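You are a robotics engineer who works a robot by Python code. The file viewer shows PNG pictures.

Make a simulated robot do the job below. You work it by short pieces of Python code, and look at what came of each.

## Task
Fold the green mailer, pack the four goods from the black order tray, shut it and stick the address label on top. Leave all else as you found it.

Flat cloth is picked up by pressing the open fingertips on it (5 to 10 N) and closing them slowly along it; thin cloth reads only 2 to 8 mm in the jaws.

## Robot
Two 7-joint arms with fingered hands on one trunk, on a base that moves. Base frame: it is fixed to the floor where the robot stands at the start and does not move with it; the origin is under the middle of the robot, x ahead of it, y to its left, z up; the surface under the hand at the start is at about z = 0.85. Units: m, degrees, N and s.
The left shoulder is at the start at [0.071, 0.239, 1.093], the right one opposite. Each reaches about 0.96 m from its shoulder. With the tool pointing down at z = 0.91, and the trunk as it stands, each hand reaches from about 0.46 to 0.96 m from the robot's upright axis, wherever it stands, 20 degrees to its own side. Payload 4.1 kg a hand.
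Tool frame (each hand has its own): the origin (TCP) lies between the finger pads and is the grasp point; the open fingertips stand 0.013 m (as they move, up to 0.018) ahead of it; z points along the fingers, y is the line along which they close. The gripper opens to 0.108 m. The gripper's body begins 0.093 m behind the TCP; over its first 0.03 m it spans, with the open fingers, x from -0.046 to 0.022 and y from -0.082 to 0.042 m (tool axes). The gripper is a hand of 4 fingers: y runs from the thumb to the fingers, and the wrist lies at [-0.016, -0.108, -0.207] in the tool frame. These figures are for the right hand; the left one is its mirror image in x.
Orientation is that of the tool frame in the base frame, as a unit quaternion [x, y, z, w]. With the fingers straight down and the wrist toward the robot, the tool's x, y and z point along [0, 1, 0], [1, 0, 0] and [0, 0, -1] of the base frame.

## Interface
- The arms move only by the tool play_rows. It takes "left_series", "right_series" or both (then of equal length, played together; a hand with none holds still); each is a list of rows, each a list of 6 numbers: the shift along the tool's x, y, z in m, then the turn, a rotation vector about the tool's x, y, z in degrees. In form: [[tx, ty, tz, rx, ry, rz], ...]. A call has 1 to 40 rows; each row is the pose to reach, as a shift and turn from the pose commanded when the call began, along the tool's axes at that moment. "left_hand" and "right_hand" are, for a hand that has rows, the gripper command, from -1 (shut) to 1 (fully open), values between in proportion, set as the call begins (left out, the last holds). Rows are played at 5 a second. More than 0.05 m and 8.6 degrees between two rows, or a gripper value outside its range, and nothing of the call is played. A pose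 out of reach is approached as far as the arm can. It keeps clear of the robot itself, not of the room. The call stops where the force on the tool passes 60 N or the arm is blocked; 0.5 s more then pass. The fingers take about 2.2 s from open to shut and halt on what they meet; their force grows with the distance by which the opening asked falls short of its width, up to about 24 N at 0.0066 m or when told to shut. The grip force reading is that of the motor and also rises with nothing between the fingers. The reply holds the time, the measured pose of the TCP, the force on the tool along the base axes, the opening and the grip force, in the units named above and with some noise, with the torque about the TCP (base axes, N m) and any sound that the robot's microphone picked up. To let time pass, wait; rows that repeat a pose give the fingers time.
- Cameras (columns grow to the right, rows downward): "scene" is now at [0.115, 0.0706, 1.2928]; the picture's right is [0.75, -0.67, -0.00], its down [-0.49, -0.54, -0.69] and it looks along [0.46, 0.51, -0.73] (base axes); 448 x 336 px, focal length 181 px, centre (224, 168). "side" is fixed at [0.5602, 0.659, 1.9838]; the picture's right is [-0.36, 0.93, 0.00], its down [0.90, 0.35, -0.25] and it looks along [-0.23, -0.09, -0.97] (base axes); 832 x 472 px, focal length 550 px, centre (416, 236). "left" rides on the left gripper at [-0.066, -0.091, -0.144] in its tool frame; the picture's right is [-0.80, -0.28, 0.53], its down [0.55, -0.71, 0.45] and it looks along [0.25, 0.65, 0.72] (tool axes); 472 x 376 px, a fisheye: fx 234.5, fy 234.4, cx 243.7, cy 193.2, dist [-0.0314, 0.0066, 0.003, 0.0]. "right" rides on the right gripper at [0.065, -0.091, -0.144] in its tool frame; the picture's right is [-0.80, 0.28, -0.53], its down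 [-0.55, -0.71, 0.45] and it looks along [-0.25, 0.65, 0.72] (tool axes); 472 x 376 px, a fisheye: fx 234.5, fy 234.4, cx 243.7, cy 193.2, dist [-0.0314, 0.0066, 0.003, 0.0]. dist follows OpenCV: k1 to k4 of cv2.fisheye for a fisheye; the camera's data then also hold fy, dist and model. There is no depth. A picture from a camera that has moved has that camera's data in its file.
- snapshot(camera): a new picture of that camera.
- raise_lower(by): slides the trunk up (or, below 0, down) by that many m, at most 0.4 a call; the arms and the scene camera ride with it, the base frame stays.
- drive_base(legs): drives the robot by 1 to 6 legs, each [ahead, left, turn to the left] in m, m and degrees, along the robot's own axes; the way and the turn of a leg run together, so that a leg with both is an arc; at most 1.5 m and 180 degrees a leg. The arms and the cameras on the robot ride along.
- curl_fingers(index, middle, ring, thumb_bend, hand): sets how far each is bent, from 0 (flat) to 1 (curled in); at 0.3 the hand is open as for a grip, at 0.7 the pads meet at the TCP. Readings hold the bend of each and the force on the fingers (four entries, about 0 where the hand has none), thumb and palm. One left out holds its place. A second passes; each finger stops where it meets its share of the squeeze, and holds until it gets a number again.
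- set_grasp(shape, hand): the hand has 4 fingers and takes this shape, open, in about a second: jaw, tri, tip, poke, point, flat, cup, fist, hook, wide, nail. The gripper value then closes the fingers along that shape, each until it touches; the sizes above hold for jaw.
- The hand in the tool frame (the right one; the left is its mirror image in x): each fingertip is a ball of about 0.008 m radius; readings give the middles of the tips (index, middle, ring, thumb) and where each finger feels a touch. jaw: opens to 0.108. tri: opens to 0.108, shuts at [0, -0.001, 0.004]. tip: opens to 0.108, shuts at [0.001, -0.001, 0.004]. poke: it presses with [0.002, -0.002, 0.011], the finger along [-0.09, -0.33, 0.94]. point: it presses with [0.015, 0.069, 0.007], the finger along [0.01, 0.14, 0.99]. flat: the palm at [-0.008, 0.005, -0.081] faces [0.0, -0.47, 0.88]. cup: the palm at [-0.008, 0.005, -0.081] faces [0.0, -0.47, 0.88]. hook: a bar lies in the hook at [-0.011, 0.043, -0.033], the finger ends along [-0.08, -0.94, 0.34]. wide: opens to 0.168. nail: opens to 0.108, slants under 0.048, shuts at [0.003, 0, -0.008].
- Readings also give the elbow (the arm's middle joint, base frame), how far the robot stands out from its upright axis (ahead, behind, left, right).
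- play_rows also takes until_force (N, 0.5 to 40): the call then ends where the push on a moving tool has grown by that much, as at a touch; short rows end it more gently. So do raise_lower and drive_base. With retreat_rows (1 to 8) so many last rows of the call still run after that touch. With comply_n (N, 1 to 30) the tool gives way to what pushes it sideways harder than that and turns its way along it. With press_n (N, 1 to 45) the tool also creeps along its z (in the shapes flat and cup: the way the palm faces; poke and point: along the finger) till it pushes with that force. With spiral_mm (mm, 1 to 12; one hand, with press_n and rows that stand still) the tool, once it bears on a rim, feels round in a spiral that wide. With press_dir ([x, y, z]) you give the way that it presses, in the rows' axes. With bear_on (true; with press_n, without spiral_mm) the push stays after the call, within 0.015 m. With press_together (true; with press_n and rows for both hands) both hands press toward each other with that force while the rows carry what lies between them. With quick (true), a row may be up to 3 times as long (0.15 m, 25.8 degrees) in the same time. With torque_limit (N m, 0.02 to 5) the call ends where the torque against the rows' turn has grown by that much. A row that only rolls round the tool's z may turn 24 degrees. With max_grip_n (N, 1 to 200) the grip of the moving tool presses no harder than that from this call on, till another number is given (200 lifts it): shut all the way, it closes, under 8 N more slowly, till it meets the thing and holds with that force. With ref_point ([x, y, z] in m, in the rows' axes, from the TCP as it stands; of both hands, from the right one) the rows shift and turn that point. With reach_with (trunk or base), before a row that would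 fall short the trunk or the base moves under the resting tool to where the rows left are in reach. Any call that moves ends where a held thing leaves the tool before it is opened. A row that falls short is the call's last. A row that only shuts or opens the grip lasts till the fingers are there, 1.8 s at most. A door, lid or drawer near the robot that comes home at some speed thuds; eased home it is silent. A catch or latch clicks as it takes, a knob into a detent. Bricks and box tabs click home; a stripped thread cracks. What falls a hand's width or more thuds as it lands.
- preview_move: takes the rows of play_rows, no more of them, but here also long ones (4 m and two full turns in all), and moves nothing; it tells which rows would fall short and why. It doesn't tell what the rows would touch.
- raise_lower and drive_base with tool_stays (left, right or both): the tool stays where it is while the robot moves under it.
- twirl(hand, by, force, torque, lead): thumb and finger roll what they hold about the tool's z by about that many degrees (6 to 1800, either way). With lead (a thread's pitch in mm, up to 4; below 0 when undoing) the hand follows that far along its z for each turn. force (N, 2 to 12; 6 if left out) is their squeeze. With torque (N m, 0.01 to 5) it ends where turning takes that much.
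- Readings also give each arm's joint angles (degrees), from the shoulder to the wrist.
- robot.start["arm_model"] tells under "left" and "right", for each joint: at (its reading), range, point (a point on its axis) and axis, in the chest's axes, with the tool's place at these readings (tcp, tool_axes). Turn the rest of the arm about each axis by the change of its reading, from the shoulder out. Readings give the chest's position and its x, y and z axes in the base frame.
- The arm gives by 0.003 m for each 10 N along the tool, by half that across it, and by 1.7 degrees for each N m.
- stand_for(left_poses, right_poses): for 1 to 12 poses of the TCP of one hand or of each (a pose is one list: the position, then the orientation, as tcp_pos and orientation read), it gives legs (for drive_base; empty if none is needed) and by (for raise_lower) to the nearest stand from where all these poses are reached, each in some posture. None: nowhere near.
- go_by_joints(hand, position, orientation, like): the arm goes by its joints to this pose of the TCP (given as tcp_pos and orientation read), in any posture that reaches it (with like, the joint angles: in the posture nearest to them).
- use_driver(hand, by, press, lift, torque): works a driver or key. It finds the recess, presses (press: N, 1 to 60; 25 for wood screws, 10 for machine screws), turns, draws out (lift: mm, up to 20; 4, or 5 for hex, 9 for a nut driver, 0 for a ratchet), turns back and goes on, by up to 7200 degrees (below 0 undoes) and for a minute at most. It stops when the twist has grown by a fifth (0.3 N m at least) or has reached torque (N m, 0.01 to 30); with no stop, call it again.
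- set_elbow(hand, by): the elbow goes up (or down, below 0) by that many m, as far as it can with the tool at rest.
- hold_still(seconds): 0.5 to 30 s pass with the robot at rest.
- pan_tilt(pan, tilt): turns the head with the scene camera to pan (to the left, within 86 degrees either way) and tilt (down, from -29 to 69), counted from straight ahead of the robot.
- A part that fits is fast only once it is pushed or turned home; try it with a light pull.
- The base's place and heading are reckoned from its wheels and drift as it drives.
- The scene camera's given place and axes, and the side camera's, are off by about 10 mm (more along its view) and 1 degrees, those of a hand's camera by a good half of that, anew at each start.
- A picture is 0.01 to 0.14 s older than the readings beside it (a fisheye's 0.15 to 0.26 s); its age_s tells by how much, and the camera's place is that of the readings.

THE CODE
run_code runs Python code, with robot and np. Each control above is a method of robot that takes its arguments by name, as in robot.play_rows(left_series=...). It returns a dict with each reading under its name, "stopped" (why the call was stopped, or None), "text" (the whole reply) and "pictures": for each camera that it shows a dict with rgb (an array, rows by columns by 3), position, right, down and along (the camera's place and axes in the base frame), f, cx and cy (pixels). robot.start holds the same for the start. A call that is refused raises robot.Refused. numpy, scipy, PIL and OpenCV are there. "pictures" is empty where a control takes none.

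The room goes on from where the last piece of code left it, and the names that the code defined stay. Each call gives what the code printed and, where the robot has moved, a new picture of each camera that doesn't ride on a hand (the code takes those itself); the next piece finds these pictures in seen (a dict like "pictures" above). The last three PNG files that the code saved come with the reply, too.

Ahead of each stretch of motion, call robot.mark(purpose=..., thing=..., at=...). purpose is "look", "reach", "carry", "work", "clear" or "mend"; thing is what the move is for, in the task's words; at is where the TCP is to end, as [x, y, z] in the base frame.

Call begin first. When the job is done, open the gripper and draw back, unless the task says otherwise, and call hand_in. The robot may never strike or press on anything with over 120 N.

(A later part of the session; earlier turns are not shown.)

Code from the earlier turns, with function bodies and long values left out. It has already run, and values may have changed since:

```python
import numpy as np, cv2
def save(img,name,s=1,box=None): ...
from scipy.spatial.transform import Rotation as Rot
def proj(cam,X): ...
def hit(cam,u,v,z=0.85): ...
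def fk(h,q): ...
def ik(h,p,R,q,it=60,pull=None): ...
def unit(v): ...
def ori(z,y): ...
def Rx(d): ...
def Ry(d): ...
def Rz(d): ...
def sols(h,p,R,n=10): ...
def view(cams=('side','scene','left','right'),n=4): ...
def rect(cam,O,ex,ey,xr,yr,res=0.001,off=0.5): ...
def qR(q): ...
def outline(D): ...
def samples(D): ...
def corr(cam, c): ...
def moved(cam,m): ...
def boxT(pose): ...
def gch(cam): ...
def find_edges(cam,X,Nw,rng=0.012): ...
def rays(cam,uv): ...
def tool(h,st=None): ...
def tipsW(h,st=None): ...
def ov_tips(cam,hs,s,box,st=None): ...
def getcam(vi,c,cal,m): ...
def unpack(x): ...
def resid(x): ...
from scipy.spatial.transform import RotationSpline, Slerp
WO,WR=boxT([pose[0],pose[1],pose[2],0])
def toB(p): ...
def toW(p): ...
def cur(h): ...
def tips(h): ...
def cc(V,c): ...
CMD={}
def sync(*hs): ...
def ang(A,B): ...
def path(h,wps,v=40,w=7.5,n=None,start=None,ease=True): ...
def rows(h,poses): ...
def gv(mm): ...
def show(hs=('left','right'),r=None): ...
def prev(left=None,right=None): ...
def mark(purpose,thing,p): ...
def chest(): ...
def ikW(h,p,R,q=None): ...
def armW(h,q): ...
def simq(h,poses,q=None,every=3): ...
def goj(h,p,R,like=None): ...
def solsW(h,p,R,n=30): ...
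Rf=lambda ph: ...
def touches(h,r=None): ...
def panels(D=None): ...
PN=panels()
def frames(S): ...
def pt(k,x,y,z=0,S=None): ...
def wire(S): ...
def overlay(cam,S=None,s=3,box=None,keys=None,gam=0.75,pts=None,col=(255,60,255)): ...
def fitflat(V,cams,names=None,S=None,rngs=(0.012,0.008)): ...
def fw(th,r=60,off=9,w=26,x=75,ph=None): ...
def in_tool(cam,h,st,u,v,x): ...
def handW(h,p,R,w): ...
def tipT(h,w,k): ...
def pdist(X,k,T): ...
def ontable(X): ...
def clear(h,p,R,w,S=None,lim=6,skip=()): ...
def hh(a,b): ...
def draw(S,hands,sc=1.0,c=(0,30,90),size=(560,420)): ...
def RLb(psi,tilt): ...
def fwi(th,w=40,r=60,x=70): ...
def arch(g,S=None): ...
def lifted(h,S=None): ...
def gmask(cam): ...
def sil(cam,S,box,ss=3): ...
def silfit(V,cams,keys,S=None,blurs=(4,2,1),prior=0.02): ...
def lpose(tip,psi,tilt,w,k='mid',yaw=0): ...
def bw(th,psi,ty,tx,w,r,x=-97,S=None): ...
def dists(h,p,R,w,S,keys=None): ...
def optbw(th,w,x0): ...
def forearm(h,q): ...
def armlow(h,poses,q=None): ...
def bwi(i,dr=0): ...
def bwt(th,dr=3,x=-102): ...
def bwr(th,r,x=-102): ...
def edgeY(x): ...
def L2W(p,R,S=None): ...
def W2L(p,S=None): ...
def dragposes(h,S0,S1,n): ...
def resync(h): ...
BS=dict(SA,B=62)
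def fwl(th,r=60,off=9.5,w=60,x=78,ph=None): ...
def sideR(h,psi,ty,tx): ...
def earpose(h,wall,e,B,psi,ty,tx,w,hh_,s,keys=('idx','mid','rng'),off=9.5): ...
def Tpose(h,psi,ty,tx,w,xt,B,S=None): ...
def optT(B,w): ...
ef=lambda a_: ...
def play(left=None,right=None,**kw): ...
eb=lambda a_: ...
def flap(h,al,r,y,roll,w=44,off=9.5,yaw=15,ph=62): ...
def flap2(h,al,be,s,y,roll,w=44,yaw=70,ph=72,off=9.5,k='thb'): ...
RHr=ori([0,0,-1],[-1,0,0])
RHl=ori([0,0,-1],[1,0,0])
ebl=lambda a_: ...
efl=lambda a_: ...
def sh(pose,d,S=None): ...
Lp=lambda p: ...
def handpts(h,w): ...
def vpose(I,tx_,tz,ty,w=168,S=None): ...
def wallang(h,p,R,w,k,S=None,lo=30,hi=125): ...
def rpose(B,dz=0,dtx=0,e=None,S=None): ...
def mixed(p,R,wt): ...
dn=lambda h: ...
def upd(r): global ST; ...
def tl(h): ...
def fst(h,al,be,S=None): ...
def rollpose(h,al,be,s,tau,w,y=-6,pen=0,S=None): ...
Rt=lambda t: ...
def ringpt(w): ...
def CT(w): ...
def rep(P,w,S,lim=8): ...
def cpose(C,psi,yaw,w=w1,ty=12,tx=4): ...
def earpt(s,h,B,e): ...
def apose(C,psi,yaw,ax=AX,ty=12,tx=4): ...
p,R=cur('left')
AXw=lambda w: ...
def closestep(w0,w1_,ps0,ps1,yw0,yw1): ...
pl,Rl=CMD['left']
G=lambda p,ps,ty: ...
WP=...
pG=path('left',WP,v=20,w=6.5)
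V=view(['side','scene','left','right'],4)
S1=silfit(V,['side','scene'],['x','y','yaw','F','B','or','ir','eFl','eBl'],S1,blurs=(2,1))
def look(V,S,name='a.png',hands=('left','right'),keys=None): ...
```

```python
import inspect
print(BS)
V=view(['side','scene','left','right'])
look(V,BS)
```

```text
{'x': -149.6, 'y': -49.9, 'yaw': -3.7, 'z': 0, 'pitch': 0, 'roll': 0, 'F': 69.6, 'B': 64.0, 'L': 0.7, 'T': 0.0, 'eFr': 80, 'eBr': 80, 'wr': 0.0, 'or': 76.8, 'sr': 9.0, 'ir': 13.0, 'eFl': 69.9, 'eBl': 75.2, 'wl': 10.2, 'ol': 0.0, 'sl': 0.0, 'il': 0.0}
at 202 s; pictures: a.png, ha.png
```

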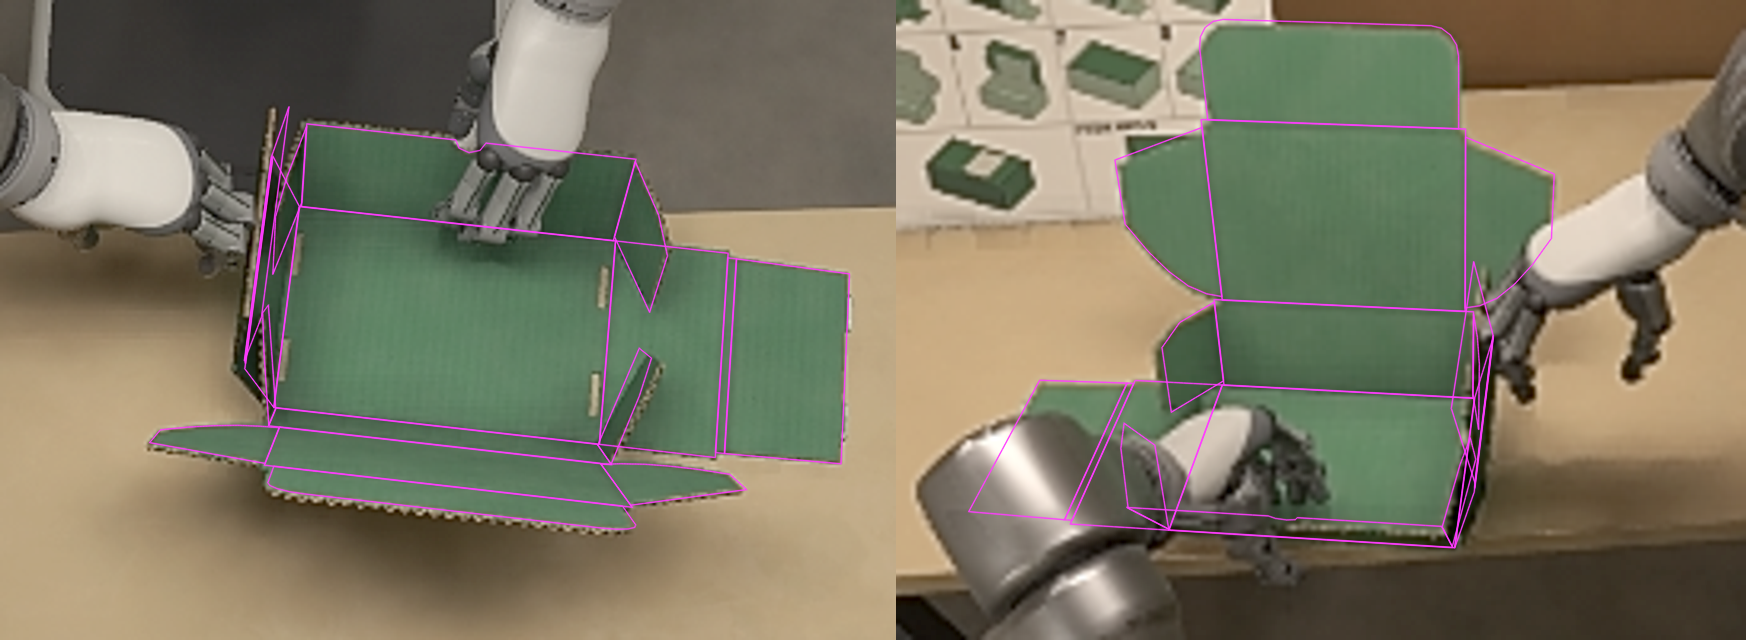

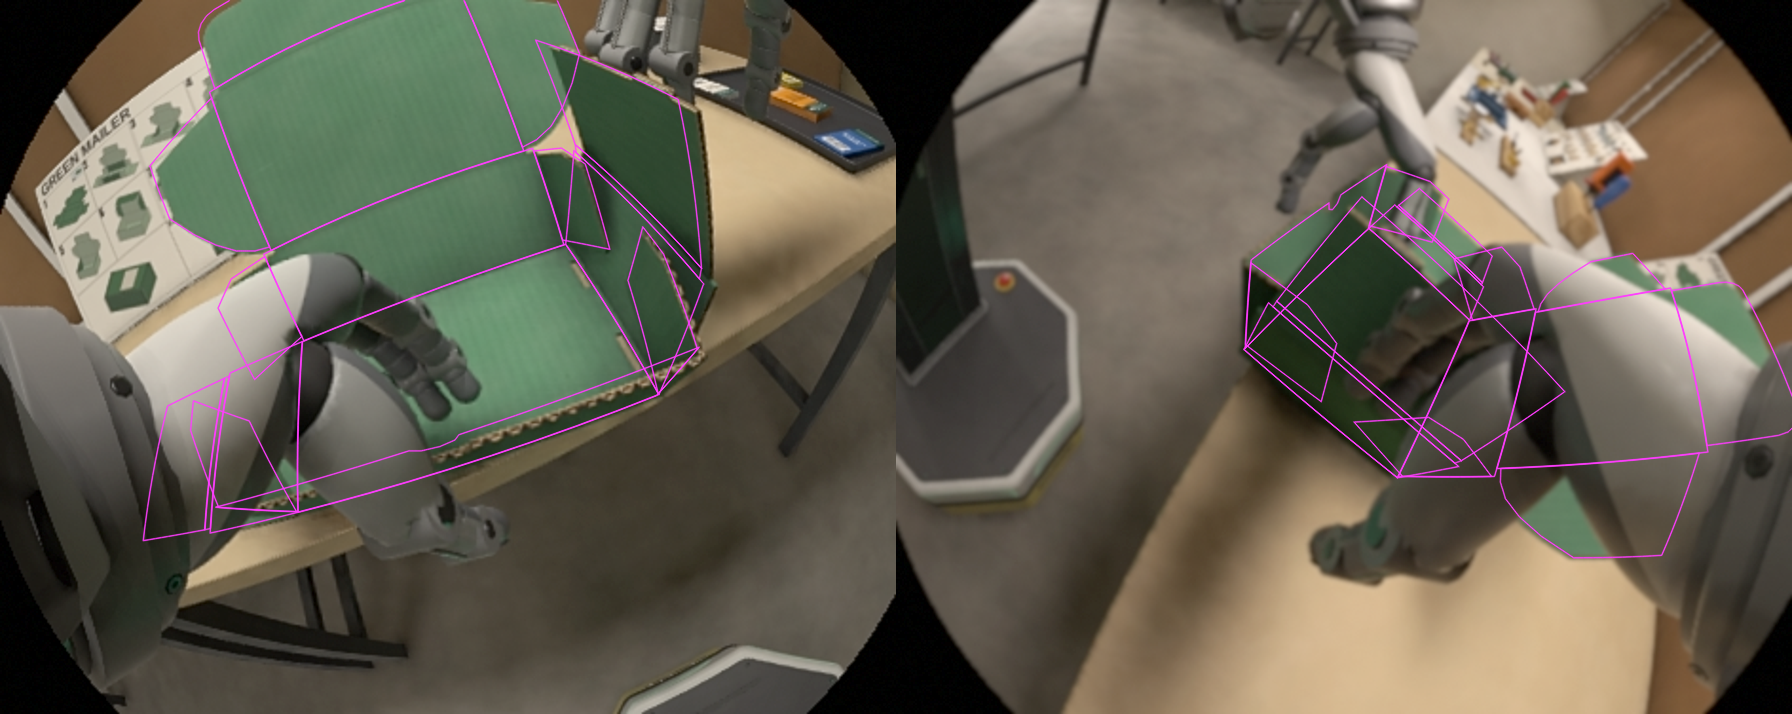

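```python
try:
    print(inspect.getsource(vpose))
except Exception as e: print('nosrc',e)
import dis
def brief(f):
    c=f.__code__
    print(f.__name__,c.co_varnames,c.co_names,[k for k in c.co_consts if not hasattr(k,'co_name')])
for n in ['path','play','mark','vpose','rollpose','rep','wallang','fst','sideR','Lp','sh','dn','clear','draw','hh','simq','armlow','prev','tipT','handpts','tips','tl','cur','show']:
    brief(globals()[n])
show()
print(RHr,RHl)
print(list(PN.keys()))
```

```text
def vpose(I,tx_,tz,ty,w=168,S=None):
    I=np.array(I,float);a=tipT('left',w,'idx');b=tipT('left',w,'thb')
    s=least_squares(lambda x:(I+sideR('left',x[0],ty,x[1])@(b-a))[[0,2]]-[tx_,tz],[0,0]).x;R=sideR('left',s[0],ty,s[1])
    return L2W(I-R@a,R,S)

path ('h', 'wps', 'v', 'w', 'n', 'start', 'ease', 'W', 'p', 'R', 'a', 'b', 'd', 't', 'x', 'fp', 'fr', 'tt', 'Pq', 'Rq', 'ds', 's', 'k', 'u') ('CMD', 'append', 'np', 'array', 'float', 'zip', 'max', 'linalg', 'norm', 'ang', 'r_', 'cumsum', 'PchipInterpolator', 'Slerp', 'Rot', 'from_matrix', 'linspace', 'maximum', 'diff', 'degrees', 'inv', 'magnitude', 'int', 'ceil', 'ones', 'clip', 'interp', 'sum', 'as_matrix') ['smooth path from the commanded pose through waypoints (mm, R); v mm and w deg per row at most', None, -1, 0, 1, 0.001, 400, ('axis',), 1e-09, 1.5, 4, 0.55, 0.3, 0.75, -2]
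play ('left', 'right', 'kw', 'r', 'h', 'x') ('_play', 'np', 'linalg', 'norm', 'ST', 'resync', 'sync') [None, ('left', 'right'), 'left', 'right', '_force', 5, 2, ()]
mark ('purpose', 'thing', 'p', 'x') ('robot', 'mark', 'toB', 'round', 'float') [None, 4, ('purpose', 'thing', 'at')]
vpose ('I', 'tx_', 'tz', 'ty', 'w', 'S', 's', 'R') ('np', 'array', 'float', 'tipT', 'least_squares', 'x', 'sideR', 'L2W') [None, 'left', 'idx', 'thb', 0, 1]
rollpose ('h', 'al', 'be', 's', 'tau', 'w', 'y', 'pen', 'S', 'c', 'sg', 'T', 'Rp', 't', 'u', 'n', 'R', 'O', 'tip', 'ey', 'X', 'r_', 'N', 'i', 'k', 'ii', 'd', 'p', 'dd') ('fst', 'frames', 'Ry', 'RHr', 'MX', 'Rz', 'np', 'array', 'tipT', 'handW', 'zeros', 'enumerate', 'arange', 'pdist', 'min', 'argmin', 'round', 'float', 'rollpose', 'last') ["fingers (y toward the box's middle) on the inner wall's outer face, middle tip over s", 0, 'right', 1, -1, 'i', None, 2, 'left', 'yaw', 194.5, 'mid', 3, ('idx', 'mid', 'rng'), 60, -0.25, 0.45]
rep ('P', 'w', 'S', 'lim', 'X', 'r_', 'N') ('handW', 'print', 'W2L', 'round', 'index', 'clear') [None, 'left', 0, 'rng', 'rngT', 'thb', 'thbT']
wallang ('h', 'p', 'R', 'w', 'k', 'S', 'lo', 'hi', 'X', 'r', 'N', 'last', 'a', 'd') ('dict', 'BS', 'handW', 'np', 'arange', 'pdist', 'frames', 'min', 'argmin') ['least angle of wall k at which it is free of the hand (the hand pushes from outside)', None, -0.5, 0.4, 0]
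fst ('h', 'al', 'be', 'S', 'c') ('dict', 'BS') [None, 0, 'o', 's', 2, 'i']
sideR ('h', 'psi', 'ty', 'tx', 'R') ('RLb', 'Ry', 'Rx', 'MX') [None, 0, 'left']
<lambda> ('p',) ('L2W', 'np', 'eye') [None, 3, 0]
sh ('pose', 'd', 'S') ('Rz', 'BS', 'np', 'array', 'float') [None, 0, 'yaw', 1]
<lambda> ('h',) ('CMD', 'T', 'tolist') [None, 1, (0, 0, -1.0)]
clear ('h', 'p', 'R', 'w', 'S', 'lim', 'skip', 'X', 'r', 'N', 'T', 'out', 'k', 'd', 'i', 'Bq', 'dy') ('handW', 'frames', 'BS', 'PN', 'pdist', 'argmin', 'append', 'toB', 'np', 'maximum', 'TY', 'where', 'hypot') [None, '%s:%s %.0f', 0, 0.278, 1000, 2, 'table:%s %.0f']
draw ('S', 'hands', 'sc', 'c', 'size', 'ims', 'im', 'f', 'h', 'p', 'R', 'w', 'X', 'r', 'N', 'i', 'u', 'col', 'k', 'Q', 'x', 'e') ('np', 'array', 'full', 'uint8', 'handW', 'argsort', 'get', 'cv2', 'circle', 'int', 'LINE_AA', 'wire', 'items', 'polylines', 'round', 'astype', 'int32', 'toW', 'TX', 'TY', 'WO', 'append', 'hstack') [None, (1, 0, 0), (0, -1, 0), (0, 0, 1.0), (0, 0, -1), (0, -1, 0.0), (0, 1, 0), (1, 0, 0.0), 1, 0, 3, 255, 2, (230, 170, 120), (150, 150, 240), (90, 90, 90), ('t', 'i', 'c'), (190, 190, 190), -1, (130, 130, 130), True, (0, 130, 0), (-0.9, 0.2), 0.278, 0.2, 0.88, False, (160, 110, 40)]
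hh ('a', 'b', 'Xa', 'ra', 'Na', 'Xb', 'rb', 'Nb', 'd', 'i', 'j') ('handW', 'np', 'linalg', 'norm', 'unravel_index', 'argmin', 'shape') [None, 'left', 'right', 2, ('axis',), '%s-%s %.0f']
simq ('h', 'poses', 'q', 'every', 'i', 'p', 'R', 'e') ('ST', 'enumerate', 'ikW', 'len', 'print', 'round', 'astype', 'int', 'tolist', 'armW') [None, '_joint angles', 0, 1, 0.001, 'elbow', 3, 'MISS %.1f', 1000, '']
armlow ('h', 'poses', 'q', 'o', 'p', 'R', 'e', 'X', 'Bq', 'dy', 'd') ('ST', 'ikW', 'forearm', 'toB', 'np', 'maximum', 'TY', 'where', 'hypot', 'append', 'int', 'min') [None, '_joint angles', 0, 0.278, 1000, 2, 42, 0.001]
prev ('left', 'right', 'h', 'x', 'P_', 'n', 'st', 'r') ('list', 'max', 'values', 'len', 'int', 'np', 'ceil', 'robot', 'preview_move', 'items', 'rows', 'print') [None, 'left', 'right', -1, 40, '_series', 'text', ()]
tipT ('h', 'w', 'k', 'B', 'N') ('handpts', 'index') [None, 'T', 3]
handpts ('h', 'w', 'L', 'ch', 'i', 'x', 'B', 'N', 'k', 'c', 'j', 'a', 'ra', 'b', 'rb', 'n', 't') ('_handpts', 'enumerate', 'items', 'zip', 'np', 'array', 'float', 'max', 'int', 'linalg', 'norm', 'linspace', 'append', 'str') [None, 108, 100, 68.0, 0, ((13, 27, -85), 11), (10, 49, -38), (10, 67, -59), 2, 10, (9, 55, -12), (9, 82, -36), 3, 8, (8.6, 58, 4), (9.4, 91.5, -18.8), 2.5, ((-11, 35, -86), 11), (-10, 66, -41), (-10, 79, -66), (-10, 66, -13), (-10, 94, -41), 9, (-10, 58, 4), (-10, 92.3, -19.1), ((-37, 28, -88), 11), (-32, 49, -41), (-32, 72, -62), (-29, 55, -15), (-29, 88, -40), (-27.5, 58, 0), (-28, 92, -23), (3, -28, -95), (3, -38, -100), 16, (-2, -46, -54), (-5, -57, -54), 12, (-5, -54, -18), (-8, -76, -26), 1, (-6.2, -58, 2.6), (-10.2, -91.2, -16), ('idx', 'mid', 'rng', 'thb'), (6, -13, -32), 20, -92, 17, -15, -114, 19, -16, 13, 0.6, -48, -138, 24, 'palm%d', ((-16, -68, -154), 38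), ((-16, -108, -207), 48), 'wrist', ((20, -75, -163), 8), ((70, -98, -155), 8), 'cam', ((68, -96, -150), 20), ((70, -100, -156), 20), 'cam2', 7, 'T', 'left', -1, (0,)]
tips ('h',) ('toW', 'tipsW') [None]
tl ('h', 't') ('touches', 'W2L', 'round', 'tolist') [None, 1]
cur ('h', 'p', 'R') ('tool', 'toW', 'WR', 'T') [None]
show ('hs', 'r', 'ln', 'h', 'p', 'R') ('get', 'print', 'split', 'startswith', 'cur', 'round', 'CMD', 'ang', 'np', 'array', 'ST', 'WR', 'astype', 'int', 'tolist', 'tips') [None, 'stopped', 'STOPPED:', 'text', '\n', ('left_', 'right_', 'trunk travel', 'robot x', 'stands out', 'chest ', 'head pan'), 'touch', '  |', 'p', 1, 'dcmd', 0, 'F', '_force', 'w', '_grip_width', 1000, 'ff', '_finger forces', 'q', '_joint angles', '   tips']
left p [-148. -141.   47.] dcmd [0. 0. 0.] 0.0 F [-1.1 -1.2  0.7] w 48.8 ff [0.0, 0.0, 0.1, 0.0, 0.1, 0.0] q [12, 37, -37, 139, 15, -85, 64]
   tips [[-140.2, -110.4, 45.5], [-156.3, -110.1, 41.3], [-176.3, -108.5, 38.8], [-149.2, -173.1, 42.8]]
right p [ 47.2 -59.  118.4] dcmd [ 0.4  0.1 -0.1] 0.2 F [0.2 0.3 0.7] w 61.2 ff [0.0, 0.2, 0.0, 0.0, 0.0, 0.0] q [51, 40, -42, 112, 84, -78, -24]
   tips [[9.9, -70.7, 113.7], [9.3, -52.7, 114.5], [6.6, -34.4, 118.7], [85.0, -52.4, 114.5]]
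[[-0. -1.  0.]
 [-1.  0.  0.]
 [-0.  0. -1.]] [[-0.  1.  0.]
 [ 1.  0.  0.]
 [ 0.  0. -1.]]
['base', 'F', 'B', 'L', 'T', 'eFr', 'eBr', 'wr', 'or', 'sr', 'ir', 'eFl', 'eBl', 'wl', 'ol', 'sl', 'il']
at 202 s; pictures: none, as the robot has not moved
```

```python
BS.update(x=-148.5,y=-51)
S1=dict(BS,**{'or':46})
pre=vpose([-152,130,55],-197,55,12)
print(W2L(pre[0]).round(),pre[1].round(2))
rep(pre,168,S1,15)
l0=CMD['left'];print(W2L(l0[0]))
lw=[sh(l0,[-3,-8,52]),L2W([-110,-70,135],sideR('left',0,50,0)),L2W([-165,-10,95],sideR('left',0,24,0)),pre]
PL=path('left',lw,v=30,w=7)
print(len(PL))
for i,P in enumerate(PL):
    w=min(168,49+max(0,(i-2))*20);print(i,W2L(P[0]).round(),w,clear('left',*P,w,S1,14))
simq('left',PL)
print(armlow('left',PL))
r0=CMD['right']
hold=L2W([8,5,17],RHr)
rw=[sh(r0,[28,0,14]),sh(r0,[22,0,56]),L2W([110,3,165],RHr),L2W([30,5,110],RHr),L2W([8,5,26],RHr)]
PR=path('right',rw,v=30);print(len(PR))
for i,P in enumerate(PR): print(i,W2L(P[0]).round(),clear('right',*P,64,S1,14),hh((*PL[min(i,len(PL)-1)],168),(*P,64)))
simq('right',PR)
```

```text
[-158.   36.   52.] [[-0.21  0.3   0.93]
 [-0.04  0.95 -0.32]
 [-0.98 -0.11 -0.19]]
[-158.   36.   52.] rng [-164.  129.   19.] thb [-197.  -48.   55.] ['table:rngT 11']
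[  6.30422138 -89.73549067  47.        ]
15
0 [  6. -93.  62.] 49 []
1 [  5. -97.  89.] 49 []
2 [ -6. -97. 109.] 49 []
3 [-31. -92. 120.] 69 []
4 [-57. -87. 127.] 89 []
5 [-84. -80. 132.] 109 []
6 [-109.  -70.  135.] 129 []
7 [-128.  -59.  131.] 149 []
8 [-145.  -43.  121.] 168 []
9 [-159.  -27.  108.] 168 []
10 [-165.  -11.   95.] 168 []
11 [-166.    5.   83.] 168 []
12 [-164.   20.   68.] 168 []
13 [-160.   32.   57.] 168 []
14 [-158.   36.   52.] 168 ['table:rngT 11']
0 [13, 37, -36, 140, 17, -87, 65] elbow [-444. -452.   93.] 
3 [13, 1, 3, 142, 24, -113, 25] elbow [-233. -441.   26.] 
6 [18, 6, 26, 131, 51, -113, 24] elbow [-281. -414.   40.] 
9 [21, 8, 39, 110, 65, -107, 19] elbow [-294. -393.   51.] 
12 [29, 13, 40, 81, 73, -107, 13] elbow [-321. -347.   83.] 
14 [33, 16, 39, 68, 74, -107, 9] elbow [-333. -322.  105.] 
[223, 224, 220, 211, 203, 194, 184, 174, 161, 145, 126, 106, 87, 76, 72]
14
0 [211.   5. 122.] ['ir:idxT 8'] idx0-mid0 147
1 [223.   5. 145.] ['ir:idxT 6'] idx1-mid0 159
2 [218.   5. 174.] [] idxT-mid1 167
3 [189.   4. 173.] [] idxT-mid1 160
4 [159.   4. 171.] [] idxT-mid1 155
5 [130.   3. 168.] [] idxT-mid1 150
6 [101.   3. 163.] [] idxT-mid0 146
7 [ 74.   4. 151.] [] idxT-mid0 139
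8 [ 50.   4. 134.] [] idxT-mid0 136
9 [ 31.   5. 112.] [] idxT-mid0 135
10 [19.  5. 85.] [] idxT-mid0 136
11 [11.  5. 57.] [] idxT-mid0 133
12 [ 8.  5. 35.] [] idxT-rng0 132
13 [ 8.  5. 26.] ['base:idxT 12', 'table:idxT 14'] idxT-rng0 131
0 [51, 41, -42, 112, 86, -78, -26] elbow [ 430. -237.  238.] 
3 [56, 40, -41, 113, 86, -79, -17] elbow [ 417. -217.  261.] 
6 [59, 30, -47, 109, 75, -77, -6] elbow [ 349. -193.  253.] 
9 [60, 20, -53, 99, 68, -72, -7] elbow [ 288. -190.  232.] 
12 [56, 16, -57, 92, 64, -66, -11] elbow [ 265. -206.  198.] 
13 [55, 16, -58, 91, 63, -65, -12] elbow [ 264. -209.  195.]
at 202 s; pictures: none, as the robot has not moved
```

```python
print([j['range'] for j in robot.start['arm_model']['left']['joints']] if 'joints' in robot.start['arm_model']['left'] else robot.start['arm_model']['left'])
prev(left=PL,right=PR)
print(solsW('left',*pre))
```

```text
{'at': [2.99, 80.43, 33.49, 128.94, 82.63, -94.4, 34.01], 'range': [[-66.0, 170.0], [-23.0, 147.0], [-147.0, 147.0], [2.0, 144.0], [-164.0, 164.0], [-115.0, 115.0], [-172.0, 172.0]], 'point': [[0.0661, 0.163, 0.0009], [0.0672, 0.2366, 0.0012], [0.07, 0.3498, -0.0176], [0.1018, 0.6166, -0.0427], [0.1829, 0.5833, 0.0241], [0.349, 0.5116, 0.1721], [0.3824, 0.5118, 0.1283]], 'axis': [[0.0011, -0.9546, -0.2979], [0.9985, -0.0155, 0.0534], [-0.0241, -0.9863, 0.1631], [0.5927, -0.1455, -0.7921], [-0.611, 0.5595, -0.56], [-0.4443, -0.8279, -0.3423], [-0.6063, -0.0035, 0.7952]], 'slides': [False, False, False, False, False, False, False], 'tcp': [0.4584, 0.4963, -0.0343], 'tool_axes': [[-0.0006, 1.0, 0.0039], [1.0, 0.0006, 0.0056], [0.0056, 0.0039, -1.0]]}
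every row is in reach
left fingertips at the last pose, as now bent (base frame): [[0.158, 0.763, 0.909], [0.157, 0.766, 0.892], [0.157, 0.774, 0.874], [0.095, 0.766, 0.905]]
right fingertips at the last pose, as now bent (base frame): [[0.121, 0.633, 0.874], [0.139, 0.637, 0.875], [0.157, 0.642, 0.879], [0.152, 0.562, 0.875]]
[array([ 50.37990767,  59.77796486, -96.56681268,  59.71089867,
        21.93875542,  64.79468372, 131.38061287]), array([ 27.11071635,  43.59275225, -10.19757967,  65.64932071,
       122.12583517, -74.85706782,   3.49199343]), array([ 26.12941257,  39.61125507,  -2.97091804,  66.39544024,
       115.06068291, -78.72869381,   6.02003187]), array([ 25.97876142,  38.5790058 ,  -1.18141174,  66.5667746 ,
       113.31479275, -79.77270388,   6.57446448]), array([ 25.83118632,  37.38119551,   0.89644467,  66.78691937,
       111.30162046, -81.01316483,   7.18544505]), array([ 42.8196013 ,  57.89509382, -79.81266146,  56.17987845,
         7.50856637,  64.79765446, 139.24294595]), array([ 25.77360734,  34.63092169,   5.45690484,  67.1182416 ,
       106.855984  , -83.91455825,   8.33001741]), array([ 30.28262773,  49.61933932, -23.03047251,  63.88499297,
       134.55686186, -69.5917332 ,  -1.99157121]), array([ 30.61353377,  50.04374793, -24.07989291,  63.70396907,
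       135.57075822, -69.25757588,  -2.49037393]), array([ 38.87683031,  55.91793889, -69.76046642,  53.89616261,
        -1.59261599,  65.74338116, 143.91687318]), array([ 33.59086347,  51.38800628, -52.8231073 ,  49.96768453,
       -17.59318675,  68.88799448, 151.23856876]), array([ 27.48125722,  25.33545572,  20.83872019,  67.83692907,
        92.02262209, -94.60464621,  10.32699782]), array([ 28.67038508,  22.36648997,  25.99743399,  67.98149736,
        87.06123202, -98.30518074,  10.34647467]), array([ 28.84928557,  22.0799836 ,  26.53780051,  67.90244387,
        86.54068634, -98.69478259,  10.2778907 ]), array([  29.84560854,   20.22435078,   29.96157131,   67.88374041,
         83.23352704, -101.12637216,   10.03533392]), array([ 29.53308798,  44.30851869, -31.42484423,  45.65116084,
       -38.55240042,  75.03934686, 158.67309851]), array([ 36.62828718,  55.40234566, -40.4913221 ,  60.97240161,
       150.97196984, -65.56357804, -10.42567399]), array([ 30.91606715,  23.46121463,  28.44156534,  41.36248887,
       -98.11238537,  98.15107486, 165.87369612]), array([  61.44527152,   57.62995327,  -98.24556118,   49.7475499 ,
       -159.47022685,  -69.63192951,  -35.50986993]), array([  61.2543484 ,   57.69095737,  -97.73930645,   49.83160027,
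       -159.89647529,  -69.52664228,  -35.33385065]), array([  61.0506863 ,   57.7759608 ,  -97.20733868,   49.94143712,
       -160.34131027,  -69.41145694,  -35.13971971]), array([  60.72416033,   57.89257765,  -96.35654726,   50.12900768,
       -161.04659062,  -69.21835084,  -34.83850909]), array([ 41.67925757,  57.76155479, -52.2694369 ,  58.77709467,
       161.55251016, -64.58409971, -16.17301638]), array([  60.30966482,   58.00459983,  -95.27221705,   50.30452584,
       -161.96437811,  -68.9891468 ,  -34.46911579])]
at 202 s; pictures: scene, side
```

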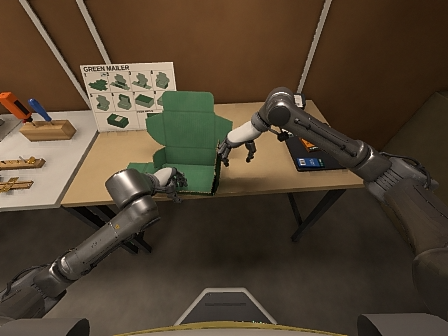

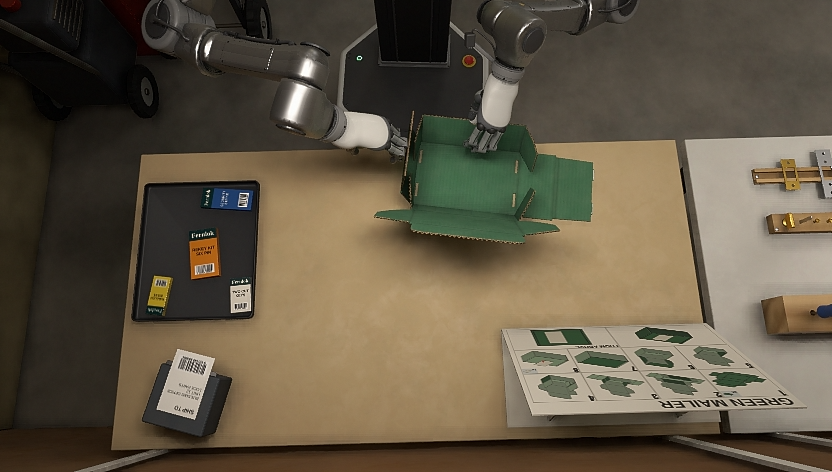

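```python
rw[-1]=L2W([8,5,17],RHr)
PR=path('right',rw,v=30)
mark('reach','green mailer',PR[-1][0])
r=play(left=PL,right=PR,left_hand=1.0)
if not r['stopped']:
    mark('work','green mailer',L2W([8,5,12],RHr)[0])
    r=play(right=[sh(CMD['right'],[0,0,-3]),sh(CMD['right'],[0,0,-5])]+[sh(CMD['right'],[0,0,-6])]*3,press_n=15,bear_on=True)
V=view()
S2=silfit(V,['side','scene'],['x','y','yaw','F','B','or','eFl','eBl','eFr'],S1)
look(V,S2)
```

```text
| time: 205.9
  | left joints allow a turn about the tool's z of: [40.0, -120.0]
  | right joints allow a turn about the tool's z of: [110.0, -80.0]
left p [-306.1   -5.9   51.9] dcmd [-2.3 -1.4 -0.3] 0.3 F [0.8 0.5 0.2] w 165.2 ff [0.0, 0.0, 0.1, 0.1, 0.0, 0.0] q [27, 23, 25, 70, 88, -98, 11]
   tips [[-294.3, 86.9, 54.5], [-297.6, 86.2, 37.3], [-305.7, 87.6, 19.0], [-350.5, -86.9, 54.5]]
right p [-139.3  -47.    17.7] dcmd [ 0.9 -0.4  0.7] 0.1 F [-0.  -1.4 -0.3] w 61.2 ff [0.0, 0.0, 0.1, 0.0, 0.0, 0.1] q [54, 16, -58, 92, 63, -64, -12]
   tips [[-178.1, -52.6, 13.0], [-175.8, -34.7, 13.8], [-175.6, -16.3, 18.0], [-101.0, -46.3, 13.8]]
  | time: 207.4
  | right_touch: [[0.0134, 0.0385, 0.0134], [-0.0123, 0.0371, 0.0129], -, [0.0003, -0.044, 0.0119]]
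  | right joints allow a turn about the tool's z of: [110.0, -80.0]
right p [-141.2  -46.    13.8] dcmd [ 0.4 -0.1  4.3] 0.0 F [ 2.8 -0.4 14.4] w 60.4 ff [2.1, 6.2, 0.0, 0.0, 6.3, 0.0] q [54, 16, -58, 91, 62, -64, -12]
   tips [[-178.3, -51.2, 10.6], [-177.7, -33.7, 10.1], [-177.5, -15.3, 14.3], [-102.2, -44.6, 10.7]]
{'x': -149.3, 'y': -50.0, 'yaw': -3.6, 'F': 67.9, 'B': 63.9, 'or': 44.6, 'eFl': 69.5, 'eBl': 73.7, 'eFr': 80.0}
at 207 s; pictures: scene, side, a.png, ha.png
```

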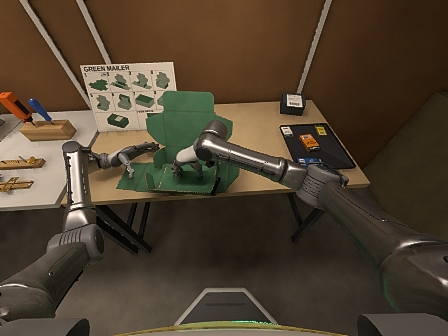

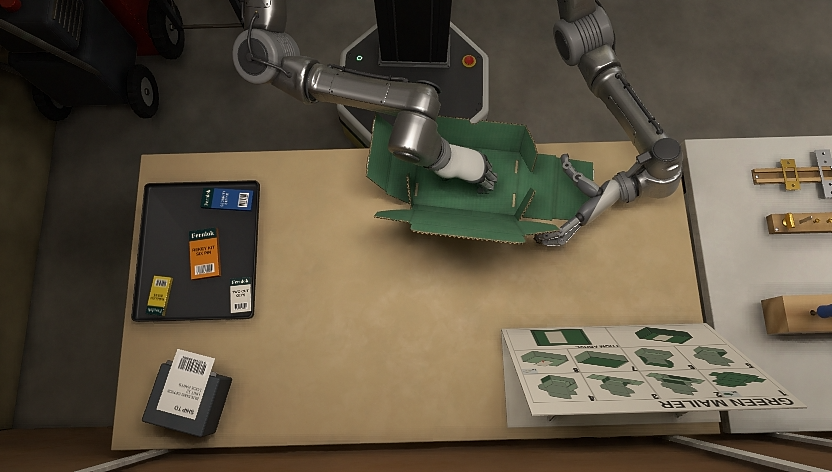

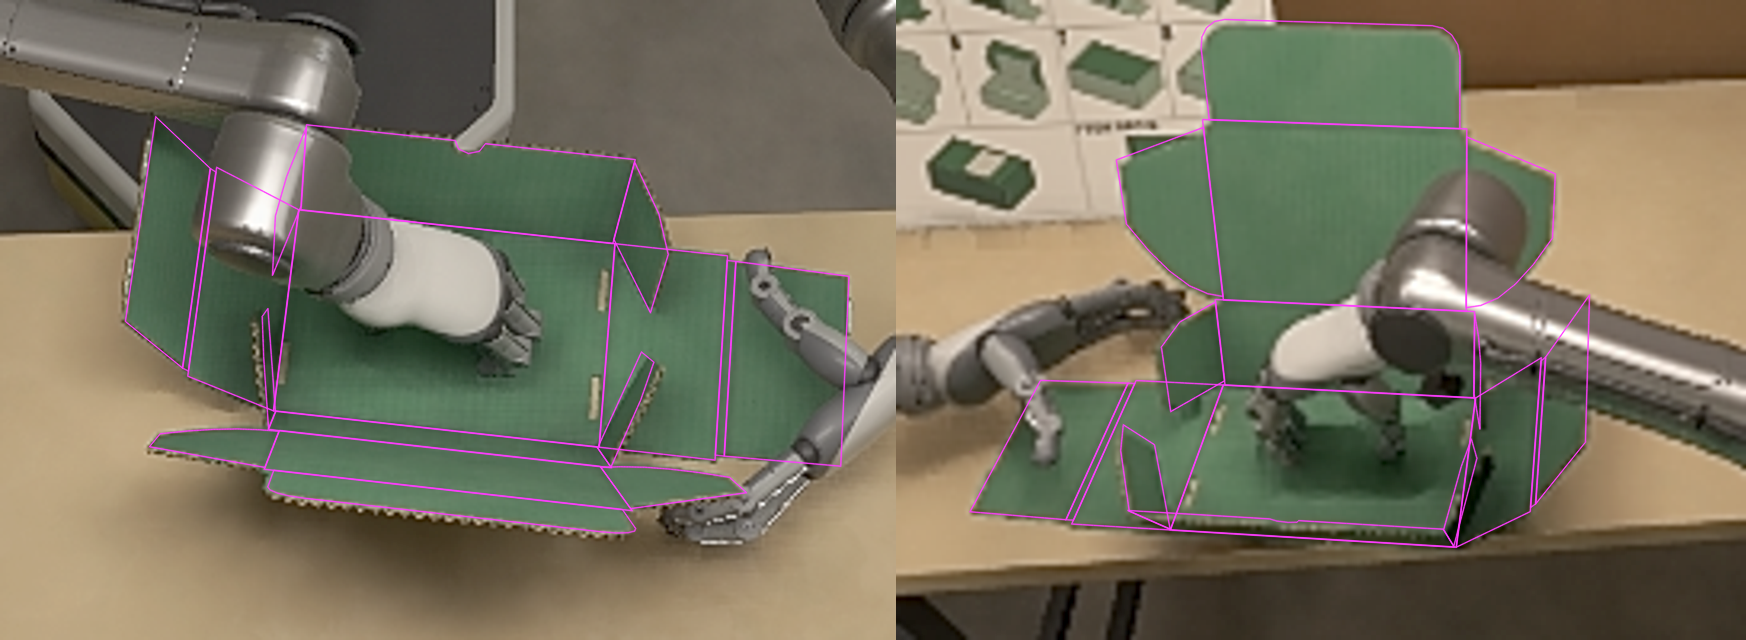

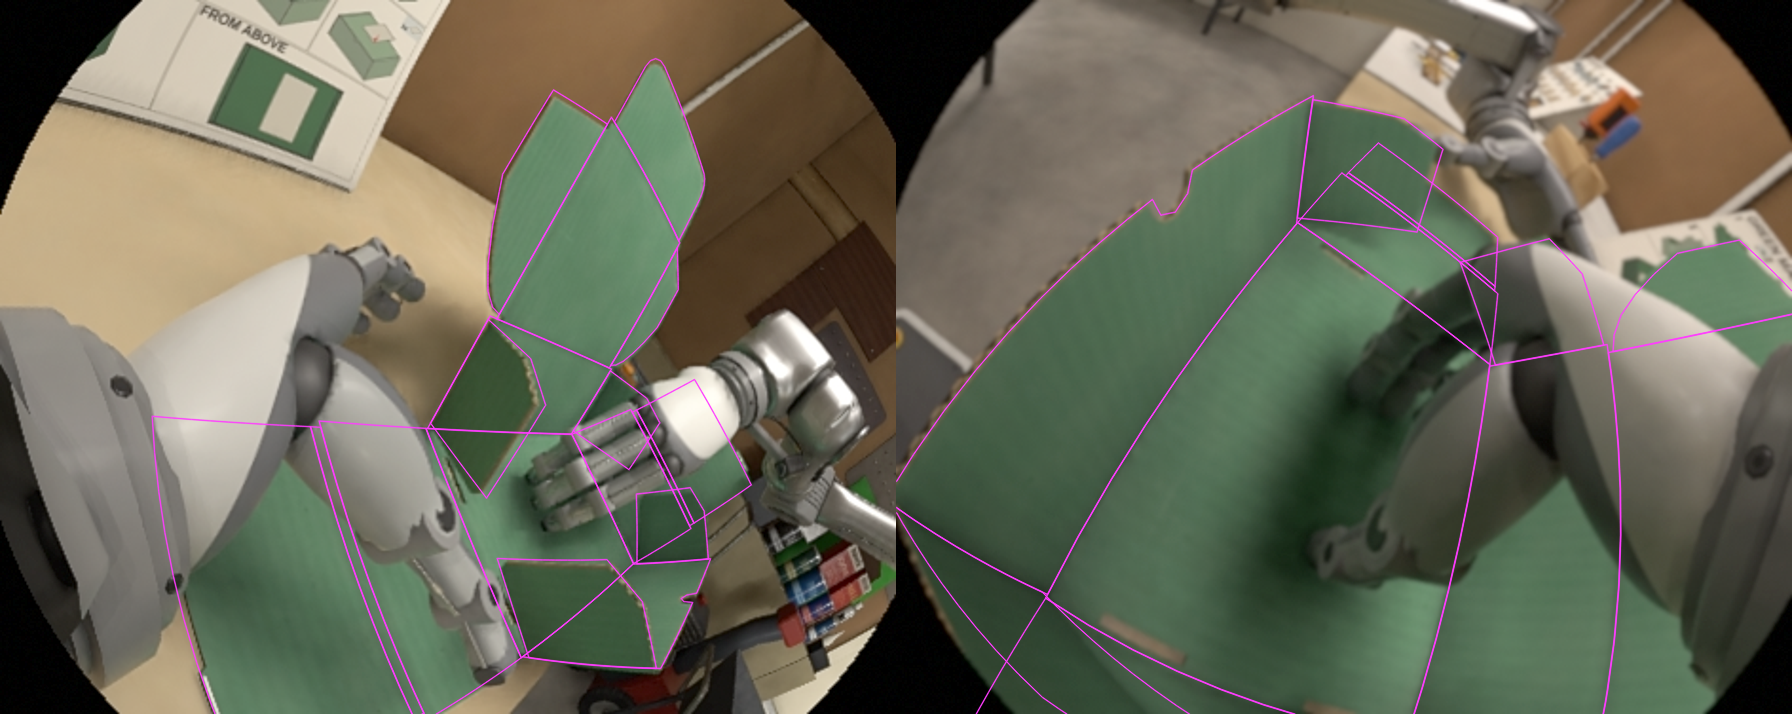

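```python
BS.update(S2);BS.update(x=-149,y=-50.3,eBr=77)
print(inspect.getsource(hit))
cs=cc(V,'side')
for z in(200,230,260): print(z,W2L(toW(hit(cs,(412,167),WO[2]+z/1000))).round())
print(tipT('left',168,'idx'),tipT('left',168,'thb'))
p,R=cur('left');print([(R.T@(t-p)).round(1) for t in tips('left')])
for a in [([-104,128,51],-152,34,13),([-105,108,52],-148,24,14),([-105,90,52],-134,22,14),([-105,87,52],-122,22,14),([-104,87,52],-110,22,14),([-104,87,52],-108,26,14),([-102,87,52],-108,28,14)]:
    P=vpose(*a);b=wallang('left',*P,168,'B');f=wallang('left',*P,168,'F')
    print(a,b,f);rep(P,168,dict(BS,B=b[0]+.5 if b else 64),7)
```

```text
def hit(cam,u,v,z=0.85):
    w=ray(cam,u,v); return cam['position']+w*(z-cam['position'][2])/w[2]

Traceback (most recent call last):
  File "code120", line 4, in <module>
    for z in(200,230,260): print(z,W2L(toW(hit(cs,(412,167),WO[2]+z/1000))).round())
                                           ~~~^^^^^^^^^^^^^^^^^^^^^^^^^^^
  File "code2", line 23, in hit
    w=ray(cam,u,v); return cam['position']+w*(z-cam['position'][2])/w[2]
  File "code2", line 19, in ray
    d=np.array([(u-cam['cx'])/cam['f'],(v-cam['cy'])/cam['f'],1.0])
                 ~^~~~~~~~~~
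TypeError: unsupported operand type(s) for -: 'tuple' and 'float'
at 207 s; pictures: none, as the robot has not moved
```

```python
for z in(200,230,260): print(z,W2L(toW(hit(cs,412,167,WO[2]+z/1000))).round())
print(tipT('left',168,'idx'),tipT('left',168,'thb'))
p,R=cur('left');print([(R.T@(t-p)).round(1) for t in tips('left')])
for a in [([-104,128,51],-152,34,13),([-105,108,52],-148,24,14),([-105,90,52],-134,22,14),([-105,87,52],-122,22,14),([-104,87,52],-110,22,14),([-104,87,52],-108,26,14),([-102,87,52],-108,28,14)]:
    P=vpose(*a);b=wallang('left',*P,168,'B');f=wallang('left',*P,168,'F')
    print(a,b,f);rep(P,168,dict(BS,B=b[0]+.5 if b else 64),7)
```

```text
200 [111.  66. 200.]
230 [110.  77. 230.]
260 [108.  89. 260.]
[ -9.4  91.5 -18.8] [ 10.2 -91.2 -16. ]
[array([ -8.9,  91.1, -19.2]), array([  8.7,  91.3, -18.8]), array([ 28.2,  92.1, -23.3]), array([ 10.2, -90.5, -15.8])]
([-104, 128, 51], -152, 34, 13) (np.float64(51.5), 'idx2') None
[-112.   35.   39.] rng [-116.  131.   16.] thb [-152.  -49.   34.] ['B:idx2 1', 'L:idx2 4', 'eBl:idx2 1', 'wl:idx2 5']
([-105, 108, 52], -148, 24, 14) (np.float64(66.5), 'idx2') None
[-110.   16.   34.] rng [-118.  113.   17.] thb [-148.  -68.   24.] ['B:idx2 1', 'eBl:idx2 1']
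([-105, 90, 52], -134, 22, 14) (np.float64(84.5), 'idx2') None
[-103.   -2.   33.] rng [-118.   94.   17.] thb [-134.  -89.   22.] ['B:idx2 0', 'eBl:idx2 0']
([-105, 87, 52], -122, 22, 14) (np.float64(88.5), 'idx2') None
[-97.  -5.  33.] rng [-118.   91.   17.] thb [-122.  -94.   22.] ['B:idx2 0', 'eBl:idx2 0']
([-104, 87, 52], -110, 22, 14) (np.float64(90.0), 'idx2') (np.float64(85.0), 'thb2')
[-90.  -4.  33.] rng [-117.   90.   17.] thb [-110.  -94.   22.] ['F:thb2 -3', 'B:idx2 1', 'eFl:thb2 -3', 'eBl:idx2 1']
([-104, 87, 52], -108, 26, 14) (np.float64(90.0), 'idx2') (np.float64(91.0), 'thb1')
[-89.  -4.  35.] rng [-117.   89.   17.] thb [-108.  -95.   26.] ['F:thb2 -5', 'B:idx2 1', 'eFl:thb2 -5', 'eBl:idx2 1']
([-102, 87, 52], -108, 28, 14) (np.float64(91.0), 'idx2') (np.float64(91.0), 'thb1')
[-88.  -4.  36.] rng [-115.   89.   17.] thb [-108.  -95.   28.] ['F:thb2 -6', 'B:idx2 1', 'eFl:thb2 -6', 'eBl:idx2 1']
at 207 s; pictures: none, as the robot has not moved
```

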